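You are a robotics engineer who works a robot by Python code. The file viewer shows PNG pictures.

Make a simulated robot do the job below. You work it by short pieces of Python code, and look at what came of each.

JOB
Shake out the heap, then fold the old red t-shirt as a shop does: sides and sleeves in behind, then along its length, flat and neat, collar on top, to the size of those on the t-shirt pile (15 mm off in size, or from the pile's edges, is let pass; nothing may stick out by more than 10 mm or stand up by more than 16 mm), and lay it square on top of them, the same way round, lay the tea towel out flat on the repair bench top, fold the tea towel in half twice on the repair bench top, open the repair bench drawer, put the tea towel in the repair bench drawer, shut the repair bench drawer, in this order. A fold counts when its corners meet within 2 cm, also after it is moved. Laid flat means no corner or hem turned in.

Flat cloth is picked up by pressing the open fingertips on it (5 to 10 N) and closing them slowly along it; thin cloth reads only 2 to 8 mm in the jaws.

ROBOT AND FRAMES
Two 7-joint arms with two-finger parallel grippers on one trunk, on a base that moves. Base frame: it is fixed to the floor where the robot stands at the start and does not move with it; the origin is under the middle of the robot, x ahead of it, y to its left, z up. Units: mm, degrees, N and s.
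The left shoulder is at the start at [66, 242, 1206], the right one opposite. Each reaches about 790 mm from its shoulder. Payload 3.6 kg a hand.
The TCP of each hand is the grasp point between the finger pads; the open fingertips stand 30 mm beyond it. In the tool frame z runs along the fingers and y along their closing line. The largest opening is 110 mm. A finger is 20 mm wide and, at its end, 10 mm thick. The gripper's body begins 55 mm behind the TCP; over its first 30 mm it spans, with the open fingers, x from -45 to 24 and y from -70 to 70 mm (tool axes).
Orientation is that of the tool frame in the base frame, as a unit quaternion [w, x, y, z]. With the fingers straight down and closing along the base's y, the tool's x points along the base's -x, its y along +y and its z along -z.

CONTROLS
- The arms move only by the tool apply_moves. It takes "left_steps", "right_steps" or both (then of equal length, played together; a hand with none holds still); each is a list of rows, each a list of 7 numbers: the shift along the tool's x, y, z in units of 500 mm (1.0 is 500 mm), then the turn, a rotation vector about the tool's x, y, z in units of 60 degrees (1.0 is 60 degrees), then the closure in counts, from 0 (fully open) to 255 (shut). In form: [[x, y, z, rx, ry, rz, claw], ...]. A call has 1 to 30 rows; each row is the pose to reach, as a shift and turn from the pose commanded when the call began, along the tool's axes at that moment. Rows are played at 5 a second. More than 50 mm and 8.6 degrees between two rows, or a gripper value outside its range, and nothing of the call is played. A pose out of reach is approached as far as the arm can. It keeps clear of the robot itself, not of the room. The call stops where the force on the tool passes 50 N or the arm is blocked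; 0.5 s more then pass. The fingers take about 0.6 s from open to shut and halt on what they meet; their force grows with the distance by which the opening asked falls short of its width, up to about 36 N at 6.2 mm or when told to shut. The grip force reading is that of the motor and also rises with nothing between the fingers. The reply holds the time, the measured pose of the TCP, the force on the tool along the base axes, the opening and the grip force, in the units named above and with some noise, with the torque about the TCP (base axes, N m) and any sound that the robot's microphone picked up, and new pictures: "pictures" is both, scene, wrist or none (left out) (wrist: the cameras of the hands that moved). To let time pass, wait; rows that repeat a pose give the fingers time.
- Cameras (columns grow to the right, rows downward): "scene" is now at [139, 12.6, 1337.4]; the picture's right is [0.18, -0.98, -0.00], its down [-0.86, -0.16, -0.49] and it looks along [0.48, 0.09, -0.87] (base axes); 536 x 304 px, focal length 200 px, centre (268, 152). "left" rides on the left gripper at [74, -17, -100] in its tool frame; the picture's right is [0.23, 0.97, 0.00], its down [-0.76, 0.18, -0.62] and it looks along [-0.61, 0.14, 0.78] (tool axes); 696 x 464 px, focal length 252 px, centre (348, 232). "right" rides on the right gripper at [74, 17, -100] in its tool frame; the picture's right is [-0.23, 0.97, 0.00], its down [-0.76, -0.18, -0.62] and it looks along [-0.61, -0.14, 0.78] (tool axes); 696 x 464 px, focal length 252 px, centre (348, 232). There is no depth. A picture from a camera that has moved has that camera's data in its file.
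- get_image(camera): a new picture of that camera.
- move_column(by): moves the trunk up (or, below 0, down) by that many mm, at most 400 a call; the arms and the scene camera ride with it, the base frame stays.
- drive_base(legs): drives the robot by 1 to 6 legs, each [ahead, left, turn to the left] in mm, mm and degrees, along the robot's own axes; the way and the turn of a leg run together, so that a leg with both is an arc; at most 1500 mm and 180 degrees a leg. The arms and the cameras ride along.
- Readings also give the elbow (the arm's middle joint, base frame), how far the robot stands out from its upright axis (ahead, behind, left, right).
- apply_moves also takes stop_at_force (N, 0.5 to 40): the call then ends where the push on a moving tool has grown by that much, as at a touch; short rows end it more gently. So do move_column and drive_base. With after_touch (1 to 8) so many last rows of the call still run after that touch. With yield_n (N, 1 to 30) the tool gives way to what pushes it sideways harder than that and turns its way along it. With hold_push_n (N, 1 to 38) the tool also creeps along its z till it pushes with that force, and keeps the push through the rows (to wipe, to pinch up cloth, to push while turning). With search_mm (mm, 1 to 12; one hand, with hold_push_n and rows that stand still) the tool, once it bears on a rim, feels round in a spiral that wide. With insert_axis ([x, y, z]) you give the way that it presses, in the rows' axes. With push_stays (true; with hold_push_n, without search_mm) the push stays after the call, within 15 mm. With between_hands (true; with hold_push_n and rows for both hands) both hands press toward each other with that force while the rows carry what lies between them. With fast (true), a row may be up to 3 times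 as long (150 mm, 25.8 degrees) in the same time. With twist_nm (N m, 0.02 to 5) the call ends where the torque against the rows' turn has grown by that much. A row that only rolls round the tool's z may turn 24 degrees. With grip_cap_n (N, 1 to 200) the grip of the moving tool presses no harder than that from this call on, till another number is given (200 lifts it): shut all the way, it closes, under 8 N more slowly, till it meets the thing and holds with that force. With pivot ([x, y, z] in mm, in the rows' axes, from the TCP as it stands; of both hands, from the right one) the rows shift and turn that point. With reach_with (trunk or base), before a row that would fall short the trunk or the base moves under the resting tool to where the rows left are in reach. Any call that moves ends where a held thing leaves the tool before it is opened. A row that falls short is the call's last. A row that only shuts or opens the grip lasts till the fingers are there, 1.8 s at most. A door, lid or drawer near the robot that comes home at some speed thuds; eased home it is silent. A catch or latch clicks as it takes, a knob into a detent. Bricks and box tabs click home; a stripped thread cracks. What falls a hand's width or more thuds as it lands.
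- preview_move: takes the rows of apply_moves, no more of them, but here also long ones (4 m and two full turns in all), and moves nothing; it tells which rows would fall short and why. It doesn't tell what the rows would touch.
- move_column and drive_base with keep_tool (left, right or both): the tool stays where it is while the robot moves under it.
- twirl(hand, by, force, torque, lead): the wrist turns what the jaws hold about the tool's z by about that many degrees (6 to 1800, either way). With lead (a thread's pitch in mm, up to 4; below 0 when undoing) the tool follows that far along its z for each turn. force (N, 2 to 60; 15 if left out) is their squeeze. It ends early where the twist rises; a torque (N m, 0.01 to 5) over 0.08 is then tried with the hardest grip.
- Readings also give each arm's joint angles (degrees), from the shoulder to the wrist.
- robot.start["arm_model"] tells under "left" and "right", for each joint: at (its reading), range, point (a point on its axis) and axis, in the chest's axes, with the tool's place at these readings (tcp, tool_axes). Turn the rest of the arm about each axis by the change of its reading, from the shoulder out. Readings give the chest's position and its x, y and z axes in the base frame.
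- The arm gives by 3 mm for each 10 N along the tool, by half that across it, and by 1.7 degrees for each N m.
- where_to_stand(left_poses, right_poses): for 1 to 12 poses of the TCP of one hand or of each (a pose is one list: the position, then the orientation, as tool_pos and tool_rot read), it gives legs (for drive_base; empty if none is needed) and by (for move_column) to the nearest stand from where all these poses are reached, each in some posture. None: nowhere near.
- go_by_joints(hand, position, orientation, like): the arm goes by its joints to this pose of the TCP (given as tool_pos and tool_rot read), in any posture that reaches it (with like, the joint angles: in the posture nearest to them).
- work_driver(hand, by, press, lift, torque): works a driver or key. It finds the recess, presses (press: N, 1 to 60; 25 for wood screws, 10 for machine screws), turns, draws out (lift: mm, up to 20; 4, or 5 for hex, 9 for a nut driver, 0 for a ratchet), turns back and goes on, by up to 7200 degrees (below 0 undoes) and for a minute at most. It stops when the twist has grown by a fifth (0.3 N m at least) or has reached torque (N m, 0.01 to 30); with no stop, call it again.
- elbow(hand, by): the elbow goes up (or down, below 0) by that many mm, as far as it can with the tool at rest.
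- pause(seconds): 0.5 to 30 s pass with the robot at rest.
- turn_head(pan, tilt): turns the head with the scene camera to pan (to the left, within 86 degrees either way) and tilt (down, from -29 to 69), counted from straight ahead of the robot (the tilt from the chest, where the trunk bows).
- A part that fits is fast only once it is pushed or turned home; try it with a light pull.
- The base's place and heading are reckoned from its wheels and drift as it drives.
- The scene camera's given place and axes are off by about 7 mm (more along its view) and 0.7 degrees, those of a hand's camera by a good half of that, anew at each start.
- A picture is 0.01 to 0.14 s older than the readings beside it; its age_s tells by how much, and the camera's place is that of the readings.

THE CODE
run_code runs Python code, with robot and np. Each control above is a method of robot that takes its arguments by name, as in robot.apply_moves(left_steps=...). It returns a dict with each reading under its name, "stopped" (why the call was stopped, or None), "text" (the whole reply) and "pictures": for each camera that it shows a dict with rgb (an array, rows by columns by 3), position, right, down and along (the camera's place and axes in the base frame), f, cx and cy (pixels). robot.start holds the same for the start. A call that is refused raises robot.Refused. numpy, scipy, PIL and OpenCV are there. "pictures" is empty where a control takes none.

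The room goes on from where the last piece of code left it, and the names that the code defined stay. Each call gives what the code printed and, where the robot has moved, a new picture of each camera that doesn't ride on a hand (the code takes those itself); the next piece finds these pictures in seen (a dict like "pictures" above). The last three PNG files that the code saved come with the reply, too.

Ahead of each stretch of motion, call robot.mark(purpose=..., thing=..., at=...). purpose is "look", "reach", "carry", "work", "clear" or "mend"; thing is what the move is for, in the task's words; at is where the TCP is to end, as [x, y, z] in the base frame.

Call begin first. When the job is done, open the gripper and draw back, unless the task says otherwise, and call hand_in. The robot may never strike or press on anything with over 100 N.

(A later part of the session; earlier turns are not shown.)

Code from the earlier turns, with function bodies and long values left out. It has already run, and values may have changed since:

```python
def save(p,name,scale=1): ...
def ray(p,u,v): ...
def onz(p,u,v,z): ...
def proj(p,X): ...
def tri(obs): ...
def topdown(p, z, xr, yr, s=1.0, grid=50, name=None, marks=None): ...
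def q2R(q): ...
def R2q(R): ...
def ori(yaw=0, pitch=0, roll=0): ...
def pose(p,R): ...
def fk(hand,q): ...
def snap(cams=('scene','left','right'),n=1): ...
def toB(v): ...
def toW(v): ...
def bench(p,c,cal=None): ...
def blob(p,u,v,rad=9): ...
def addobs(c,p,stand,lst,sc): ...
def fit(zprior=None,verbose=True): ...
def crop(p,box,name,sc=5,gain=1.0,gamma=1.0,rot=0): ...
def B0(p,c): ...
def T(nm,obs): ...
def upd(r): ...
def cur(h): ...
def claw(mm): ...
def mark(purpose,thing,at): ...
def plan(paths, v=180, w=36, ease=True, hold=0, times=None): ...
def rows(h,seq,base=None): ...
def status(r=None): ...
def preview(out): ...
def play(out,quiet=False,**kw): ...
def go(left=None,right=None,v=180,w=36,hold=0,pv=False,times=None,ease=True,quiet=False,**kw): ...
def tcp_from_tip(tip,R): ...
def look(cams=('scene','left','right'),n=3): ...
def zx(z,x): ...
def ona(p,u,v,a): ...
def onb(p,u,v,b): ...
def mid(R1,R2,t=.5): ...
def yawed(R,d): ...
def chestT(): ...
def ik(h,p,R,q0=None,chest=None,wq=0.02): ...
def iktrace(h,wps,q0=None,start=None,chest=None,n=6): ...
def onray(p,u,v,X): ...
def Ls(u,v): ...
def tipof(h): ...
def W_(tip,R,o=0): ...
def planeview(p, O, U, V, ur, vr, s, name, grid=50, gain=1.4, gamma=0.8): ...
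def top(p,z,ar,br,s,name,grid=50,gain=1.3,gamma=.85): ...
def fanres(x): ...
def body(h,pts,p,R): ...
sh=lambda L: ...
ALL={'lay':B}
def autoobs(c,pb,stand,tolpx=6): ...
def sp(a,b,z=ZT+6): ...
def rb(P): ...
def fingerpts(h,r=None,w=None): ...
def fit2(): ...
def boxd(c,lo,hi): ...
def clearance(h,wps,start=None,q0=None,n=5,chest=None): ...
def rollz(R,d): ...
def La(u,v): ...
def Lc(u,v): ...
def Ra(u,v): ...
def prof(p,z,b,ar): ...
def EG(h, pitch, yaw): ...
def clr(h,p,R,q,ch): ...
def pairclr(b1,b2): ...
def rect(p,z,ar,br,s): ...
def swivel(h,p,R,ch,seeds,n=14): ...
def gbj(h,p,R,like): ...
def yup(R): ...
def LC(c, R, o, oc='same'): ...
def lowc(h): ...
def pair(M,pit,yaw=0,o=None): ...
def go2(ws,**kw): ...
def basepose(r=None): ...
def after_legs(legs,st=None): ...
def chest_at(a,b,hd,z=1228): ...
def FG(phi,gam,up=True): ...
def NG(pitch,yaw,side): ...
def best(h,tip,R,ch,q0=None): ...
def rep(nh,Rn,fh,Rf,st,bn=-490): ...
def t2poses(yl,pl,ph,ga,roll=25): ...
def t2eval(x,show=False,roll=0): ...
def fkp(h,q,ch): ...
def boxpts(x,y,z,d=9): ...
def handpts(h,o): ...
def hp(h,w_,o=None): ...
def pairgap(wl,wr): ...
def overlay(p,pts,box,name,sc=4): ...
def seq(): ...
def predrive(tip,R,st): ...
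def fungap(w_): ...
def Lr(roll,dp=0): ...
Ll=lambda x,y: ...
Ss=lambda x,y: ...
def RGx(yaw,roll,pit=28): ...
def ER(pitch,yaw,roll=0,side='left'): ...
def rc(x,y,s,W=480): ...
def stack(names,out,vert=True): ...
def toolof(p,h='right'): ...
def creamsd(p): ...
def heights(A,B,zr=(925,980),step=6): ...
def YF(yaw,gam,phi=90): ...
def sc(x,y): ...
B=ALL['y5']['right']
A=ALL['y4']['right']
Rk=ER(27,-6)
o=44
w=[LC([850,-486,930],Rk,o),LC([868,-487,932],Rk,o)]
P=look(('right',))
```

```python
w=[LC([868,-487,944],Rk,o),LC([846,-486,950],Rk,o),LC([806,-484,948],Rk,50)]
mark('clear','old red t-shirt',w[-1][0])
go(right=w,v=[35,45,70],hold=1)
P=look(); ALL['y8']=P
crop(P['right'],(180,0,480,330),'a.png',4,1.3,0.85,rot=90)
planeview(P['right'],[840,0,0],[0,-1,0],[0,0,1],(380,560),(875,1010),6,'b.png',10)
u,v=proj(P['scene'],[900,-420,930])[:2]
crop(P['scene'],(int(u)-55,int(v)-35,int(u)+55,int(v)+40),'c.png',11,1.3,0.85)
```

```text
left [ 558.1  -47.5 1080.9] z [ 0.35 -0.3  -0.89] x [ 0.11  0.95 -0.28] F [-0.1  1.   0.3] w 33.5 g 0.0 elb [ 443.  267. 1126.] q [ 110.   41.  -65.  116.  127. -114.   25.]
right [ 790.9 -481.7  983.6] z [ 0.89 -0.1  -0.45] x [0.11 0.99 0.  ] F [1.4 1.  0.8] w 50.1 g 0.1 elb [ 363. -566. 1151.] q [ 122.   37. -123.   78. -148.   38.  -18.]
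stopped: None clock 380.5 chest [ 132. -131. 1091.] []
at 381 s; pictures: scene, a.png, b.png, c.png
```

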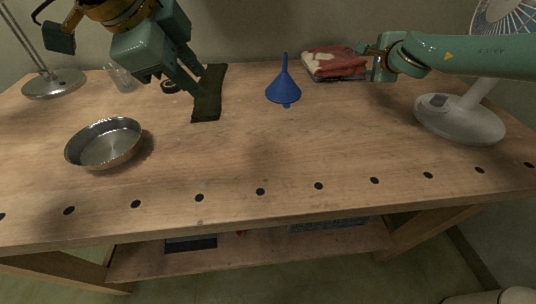

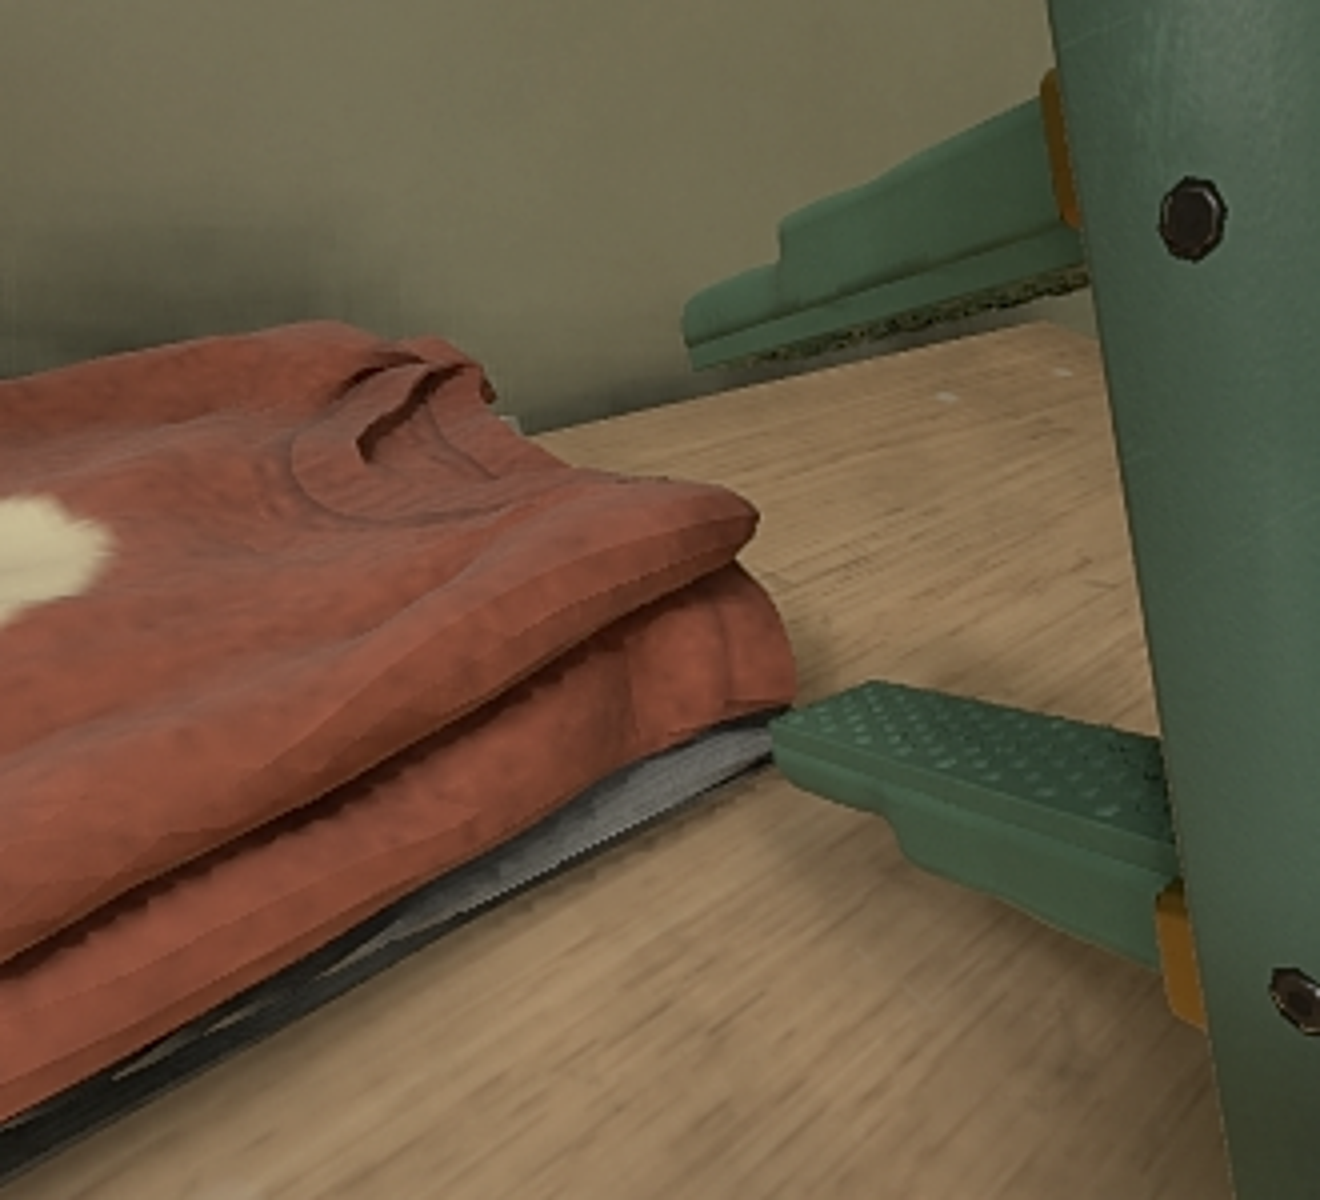

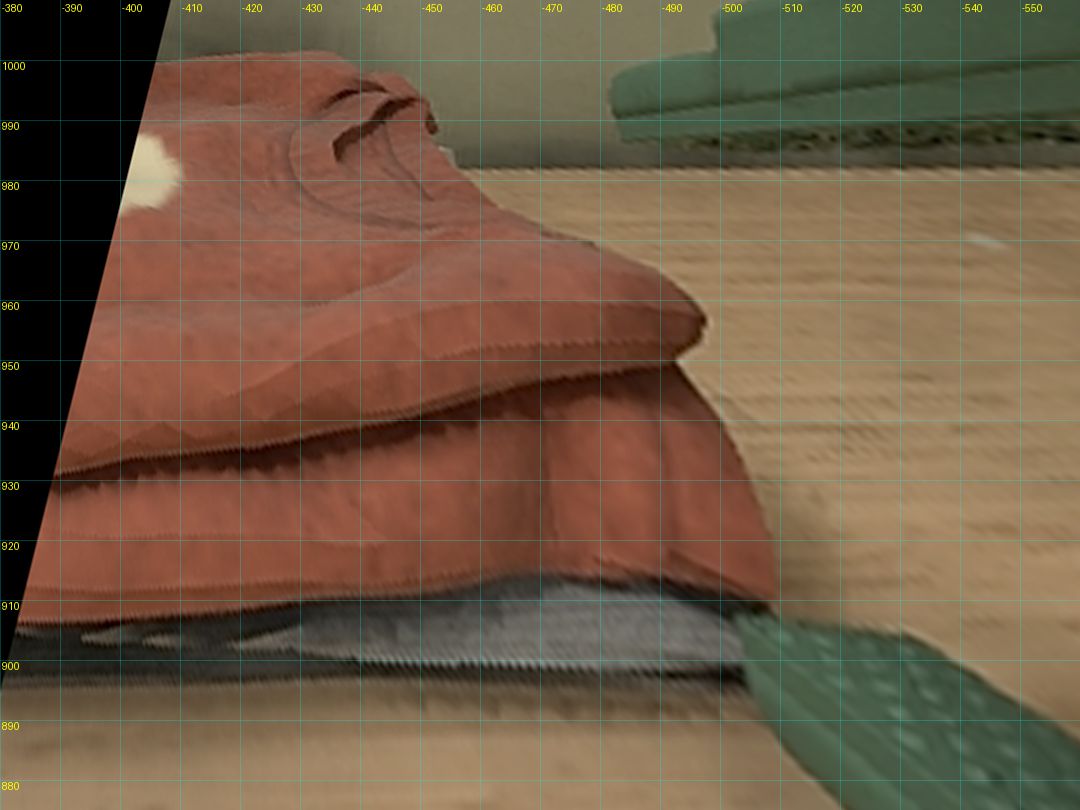

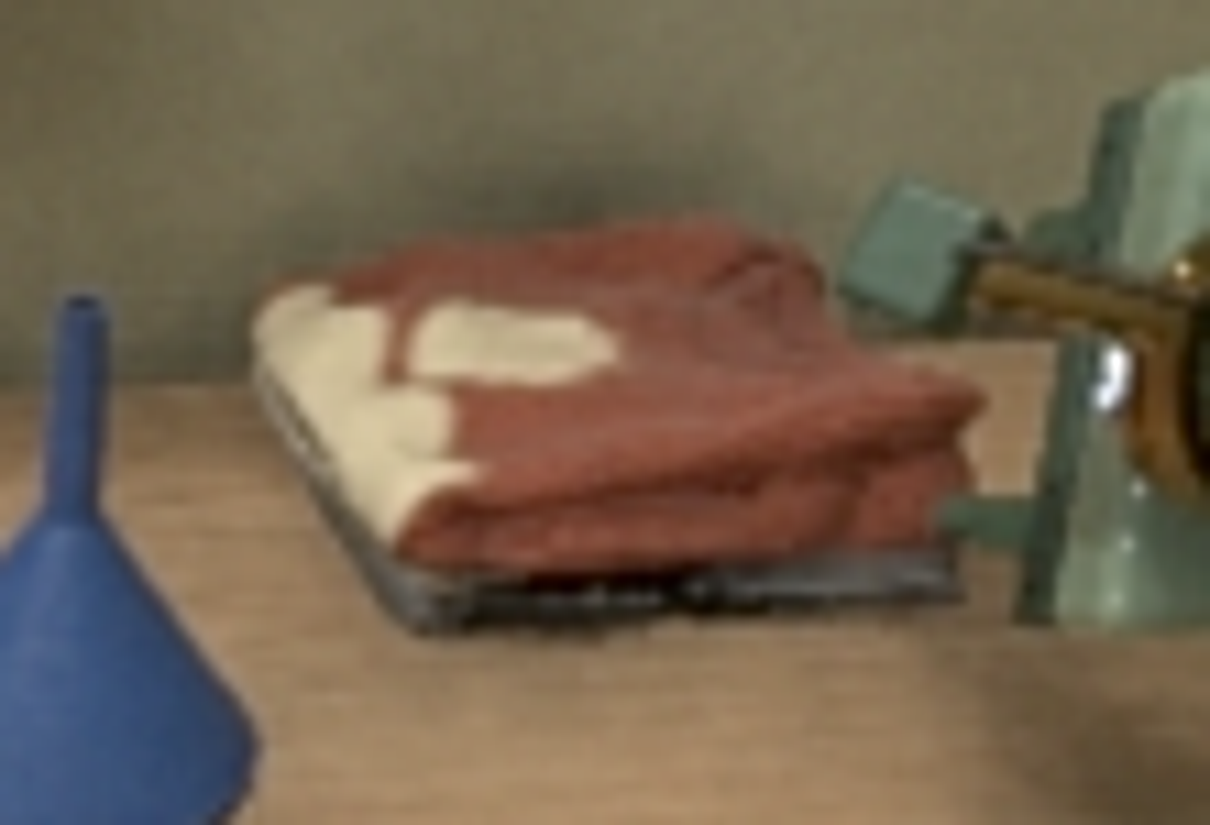

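```python
p0,R0=cur('right'); Rv=FG(90,58); tv=np.array([790,-418,1032.])
w=[(p0+(tv-p0)*0.5+[-18,0,12],mid(R0,Rv,0.5),30),(tv,Rv,20)]
clearance('right',w,n=4)
ok=go(right=w,v=140,w=40,pv=True)
if 'every row is in reach' in ok['text']:
    mark('clear','old red t-shirt',tv)
    go(right=w,v=140,w=40,hold=1)
    P=look(); ALL['y9']=P
    top(P['right'],930,(790,1040),(-570,-290),4,'a.png',grid=10)
    u,v=proj(P['scene'],[900,-420,930])[:2]
    crop(P['scene'],(int(u)-55,int(v)-35,int(u)+55,int(v)+40),'c.png',11,1.3,0.85)
```

```text
right [ 772. -450. 1020.] q [ 125.   32. -115.   73. -124.   60.   -9.] err 0.0 elb [ 375. -541. 1175.] fan/funnel/bench/other [ 51. 134.  70. 144.]
right [ 790. -418. 1032.] q [ 120.   20. -104.   46. -105.   76.   -0.] err 0.0 elb [ 409. -483. 1163.] fan/funnel/bench/other [ 74. 119. 127. 138.]
rows 12
PREVIEW every row is in reach
left [ 558.1  -47.5 1081.1] z [ 0.35 -0.3  -0.89] x [ 0.11  0.95 -0.28] F [-0.2  0.7  0.3] w 33.5 g 0.0 elb [ 443.  267. 1126.] q [ 110.   41.  -65.  116.  127. -114.   25.]
right [ 790.5 -417.8 1032.2] z [ 0.53  0.   -0.85] x [0.85 0.   0.53] F [0.9 0.2 0.5] w 20.2 g 0.1 elb [ 408. -482. 1163.] q [ 120.   20. -104.   46. -106.   76.   -1.]
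stopped: None clock 383.4 chest [ 132. -130. 1091.] []
at 383 s; pictures: scene, a.png, c.png
```

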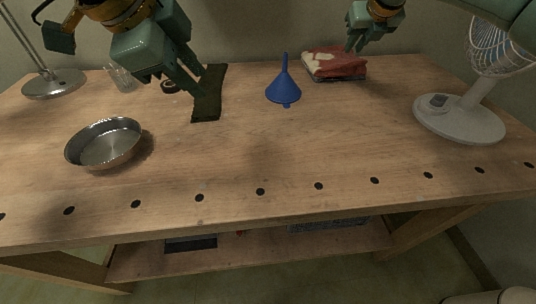

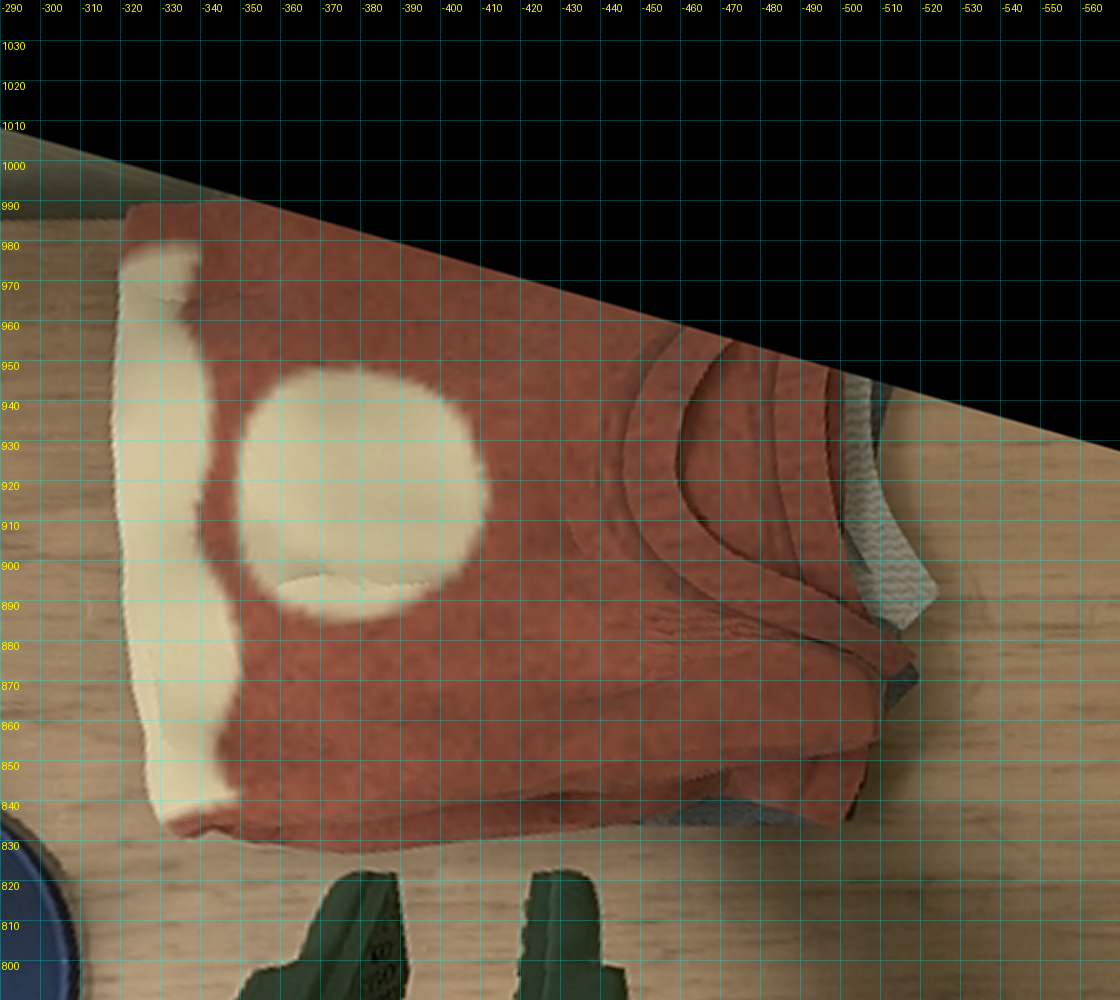

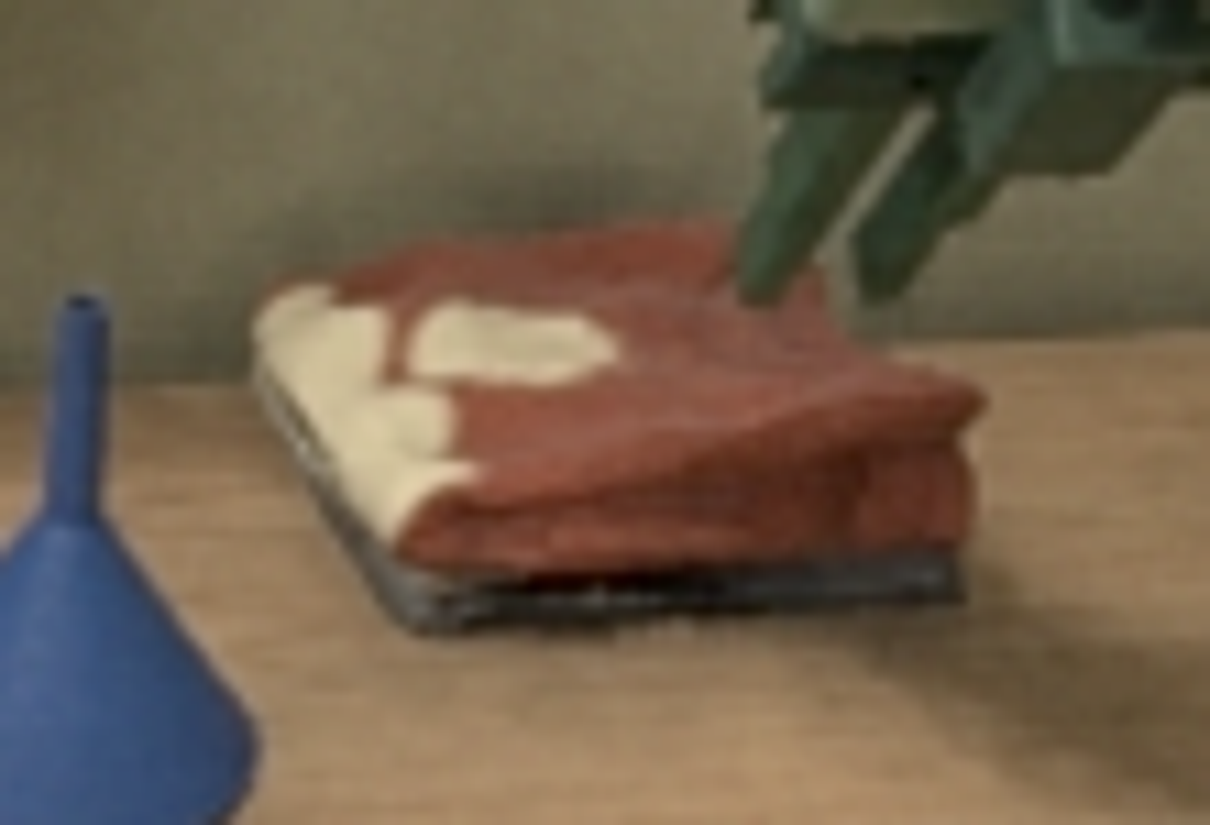

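```python
Rp=FG(90,55); o=26
xx=Rp.apply([1,0,0])
def LD(c,R=Rp,o=o): return W_(np.array(c,float)-10*R.apply([1,0,0]),R,o)
w=[LD([808,-392,965]),LD([814,-382,924]),LD([830,-381,922]),LD([845,-381,924])]
w2=[LD([818,-381,922]),LD([808,-395,965]),(tv,Rv,20)]
clearance('right',w+w2,n=3)
ok=go(right=w+w2,v=60,pv=True)
if 'every row is in reach' in ok['text']:
    mark('mend','old red t-shirt',w[-1][0])
    go(right=w,v=[90,80,40,30],hold=1)
    P=look(('right',)); crop(P['right'],(170,60,520,380),'b.png',3,1.3,0.85)
    mark('clear','old red t-shirt',tv)
    go(right=w2,v=[50,90,100],hold=1,quiet=True)
    P=look(); ALL['z0']=P
    top(P['right'],930,(790,1040),(-570,-290),4,'a.png',grid=10)
    u,v=proj(P['scene'],[900,-420,930])[:2]
    crop(P['scene'],(int(u)-55,int(v)-35,int(u)+55,int(v)+40),'c.png',11,1.3,0.85)
```

```text
right [ 783. -392.  984.] q [ 117.   24. -105.   59. -112.   67.   15.] err 0.0 elb [ 406. -501. 1143.] fan/funnel/bench/other [ 88.  78. 120. 142.]
right [ 789. -382.  943.] q [ 112.   22. -105.   58. -114.   63.   18.] err 0.0 elb [ 413. -493. 1122.] fan/funnel/bench/other [ 89.  59.  79. 145.]
right [ 805. -381.  941.] q [ 111.   18. -104.   49. -111.   63.   13.] err 0.0 elb [ 421. -472. 1114.] fan/funnel/bench/other [ 98.  56.  77. 145.]
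right [ 820. -381.  943.] q [ 109.   13. -102.   39. -109.   63.    6.] err 0.0 elb [ 429. -448. 1108.] fan/funnel/bench/other [109.  55.  78. 140.]
right [ 793. -381.  941.] q [ 112.   21. -105.   56. -114.   63.   17.] err 0.0 elb [ 415. -488. 1119.] fan/funnel/bench/other [ 97.  55.  77. 143.]
right [ 783. -395.  984.] q [ 117.   24. -104.   59. -112.   67.   15.] err 0.0 elb [ 405. -503. 1143.] fan/funnel/bench/other [ 86.  63.  91. 146.]
right [ 790. -418. 1032.] q [ 120.   20. -103.   46. -106.   76.   -1.] err 0.0 elb [ 409. -483. 1162.] fan/funnel/bench/other [ 87.  93. 137. 138.]
rows 22
PREVIEW every row is in reach
left [ 558.2  -47.6 1081. ] z [ 0.35 -0.3  -0.89] x [ 0.11  0.95 -0.28] F [-0.1  0.8  0.5] w 33.5 g 0.0 elb [ 443.  267. 1126.] q [ 110.   41.  -65.  116.  127. -114.   25.]
right [ 819.  -381.4  942.3] z [ 0.57 -0.   -0.82] x [ 0.82 -0.    0.57] F [0.9 0.4 0.5] w 26.0 g 0.0 elb [ 428. -450. 1109.] q [ 110.   14. -102.   40. -109.   64.    7.]
stopped: None clock 386.1 chest [ 132. -131. 1091.] []
at 388 s; pictures: scene, b.png, a.png, c.png
```

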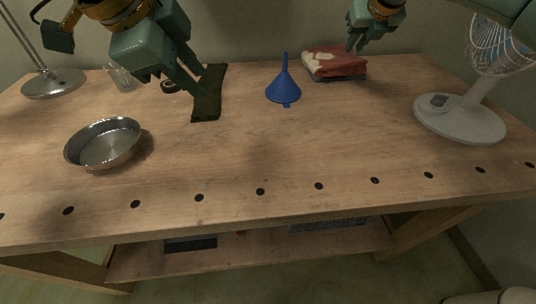

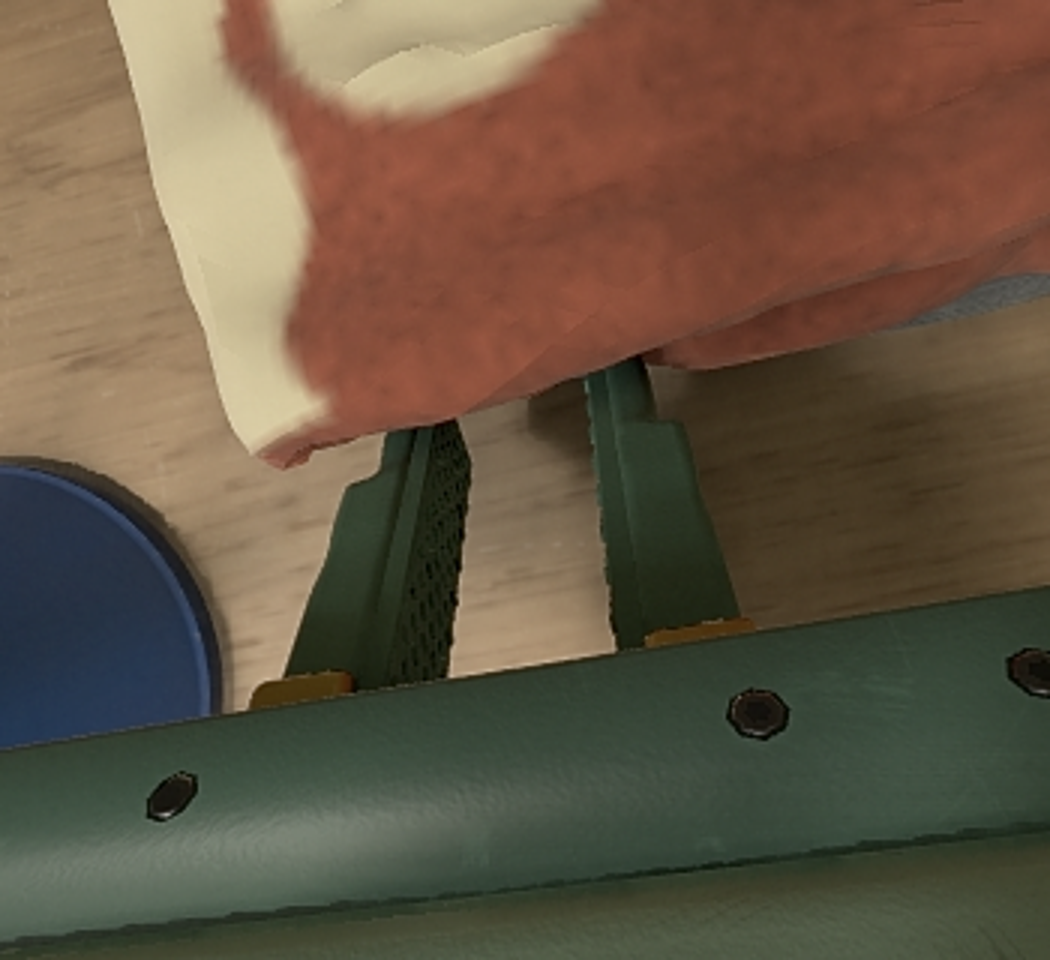

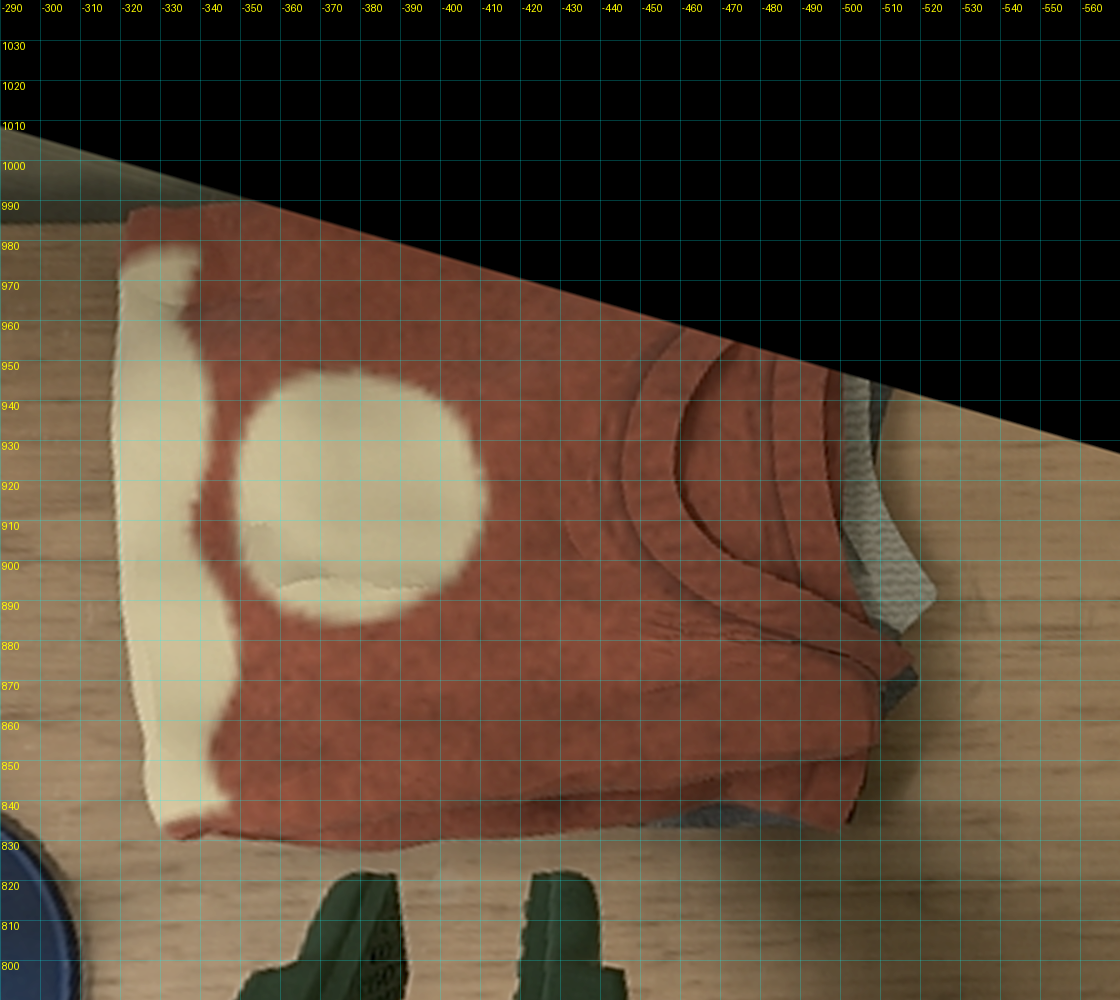

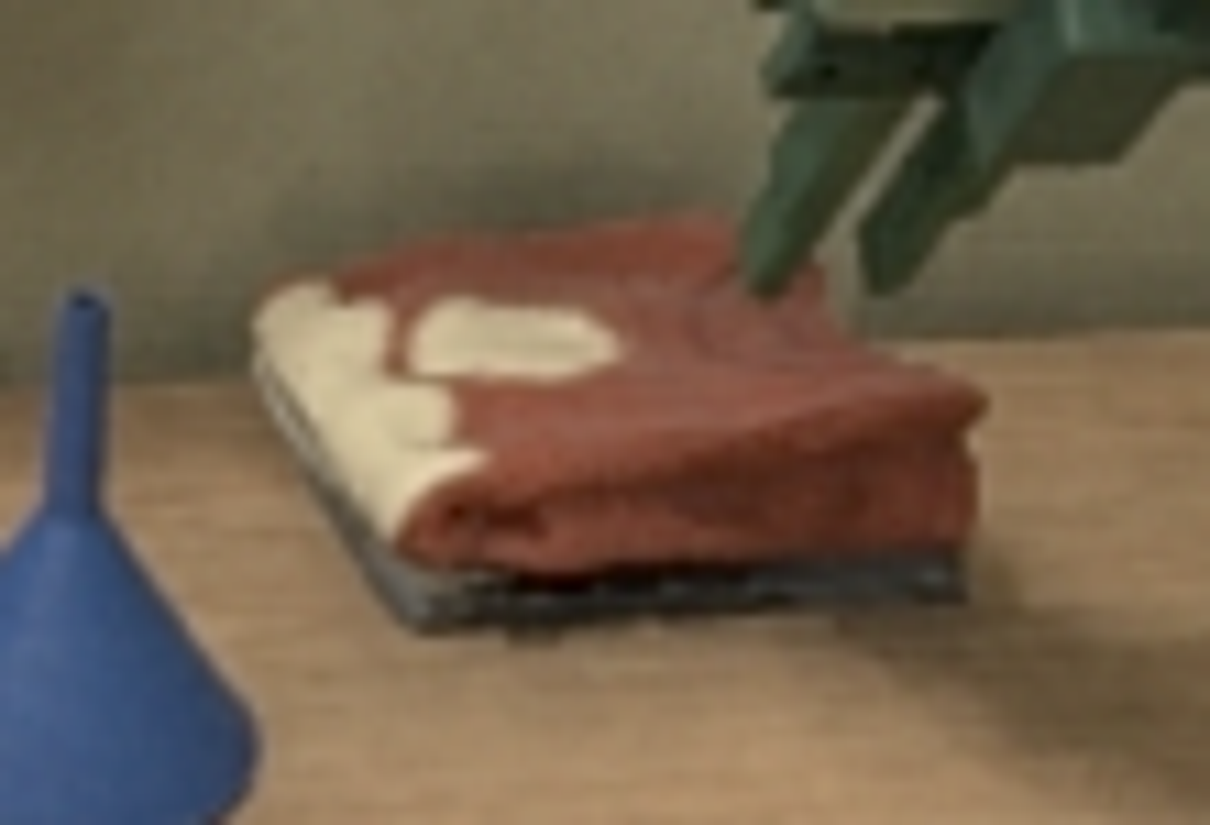

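```python
P=ALL['z0']
print(P['left']['position'])
crop(P['left'],(330,0,696,200),'a.png',4,3.2,0.8)
top(P['scene'],885,(640,1030),(-140,120),3.5,'b.png',grid=20,gain=3.0,gamma=0.8)
for k in ALL:
    v=ALL[k]
    if isinstance(v,dict):
      for h in ('left','right'):
        if h in v:
          try:
            X=np.array([760,-15,890]);u=proj(v[h],X); d=np.linalg.norm(v[h]['position']-X)
            if 0<u[0]<696 and 0<u[1]<464 and d<330 and np.dot(X-v[h]['position'],v[h]['along'])>0: print(k,h,np.round(v[h]['position']),np.round(u),round(d))
          except Exception as e: pass
```

```text
[ 517.47552078   50.28427687 1142.3157692 ]
lay left [ 646.  -26. 1073.] [437.  76.] 216
lay2 left [ 650.  -37. 1056.] [413.  37.] 200
n5 left [ 548.  -82. 1060.] [ 62. 325.] 280
n6 left [ 532.  -83. 1057.] [ 37. 329.] 290
at 388 s; pictures: a.png, b.png
```

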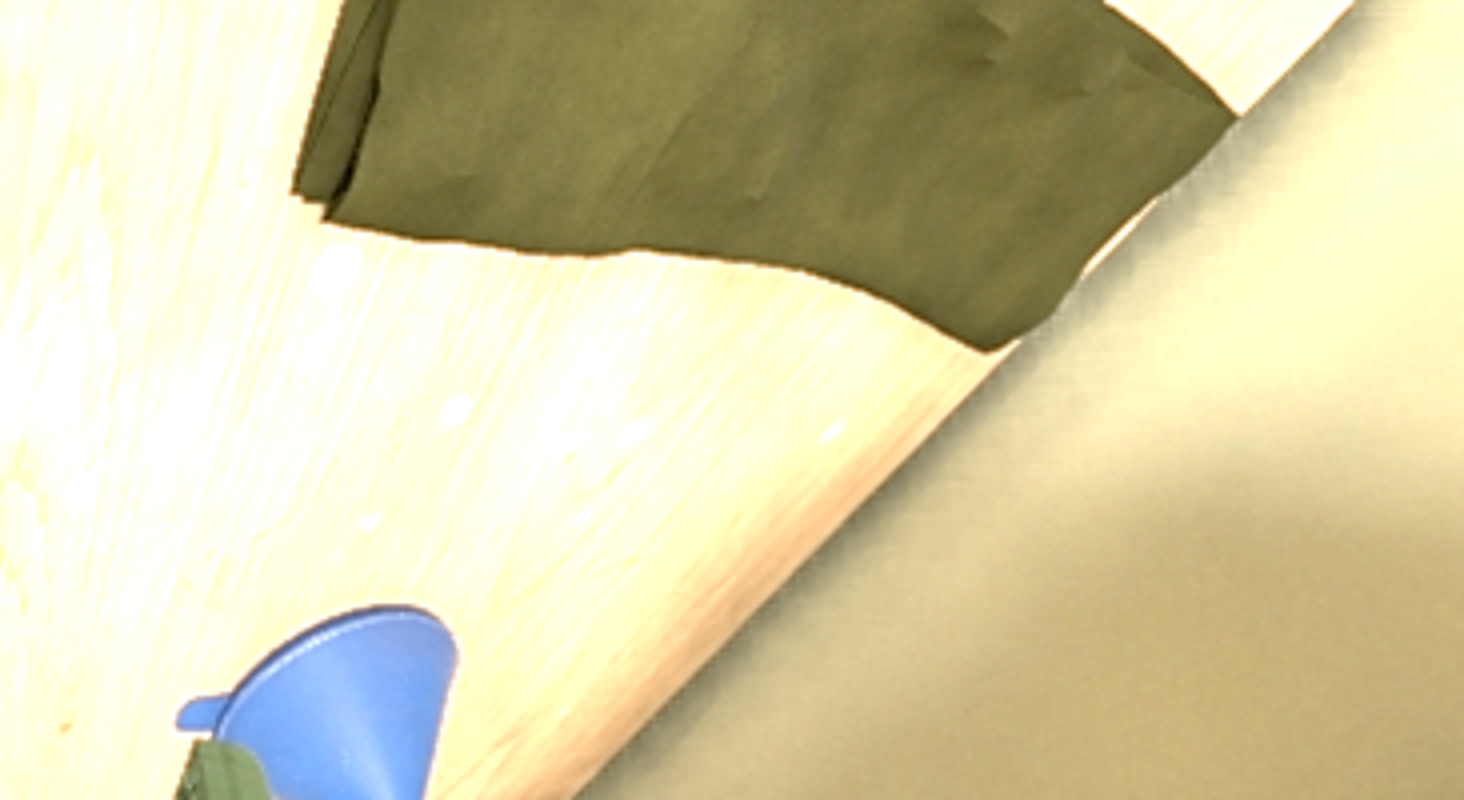

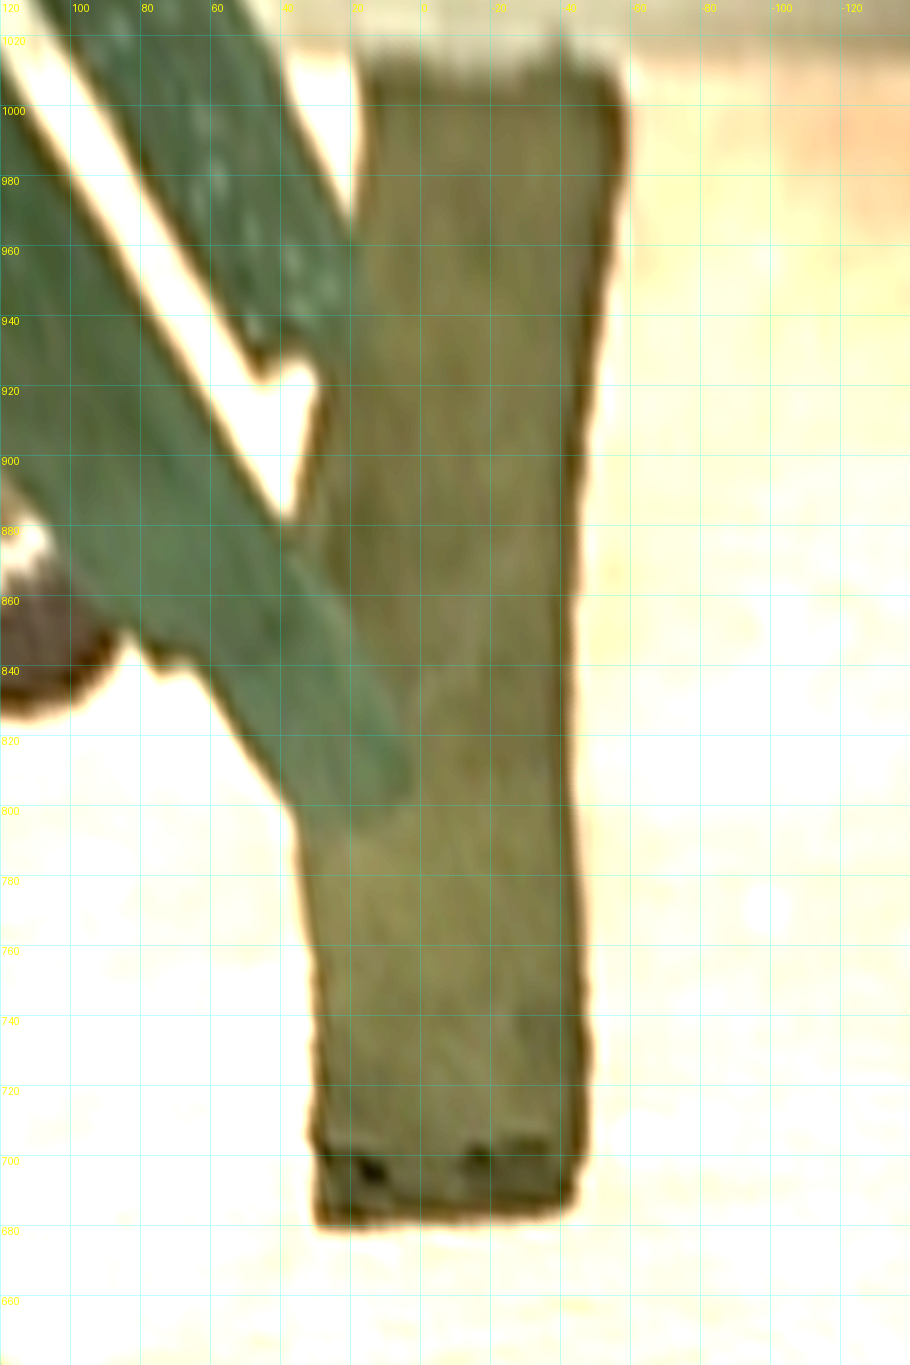

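```python
for k,n in (('lay','a.png'),('n5','b.png')):
    p=ALL[k]['left']; q=np.array([proj(p,[a,b,890])[:2] for a in (660,760) for b in (-70,45)]); print(k,q.round())
    box=(max(0,int(q[:,0].min())),max(0,int(q[:,1].min())),min(696,int(q[:,0].max())),min(464,int(q[:,1].max())))
    crop(p,box,n,min(8,1300/max(box[2]-box[0],box[3]-box[1])),3.5,0.8)
crop(ALL['lay']['left'],(0,0,696,464),'c.png',2,2.5,0.8)
```

```text
lay [[ 282.  130.]
 [ 309. -141.]
 [ 408.  154.]
 [ 482.  -43.]]
n5 [[200. 251.]
 [195. 418.]
 [ 65. 248.]
 [ 59. 410.]]
at 388 s; pictures: a.png, b.png, c.png
```

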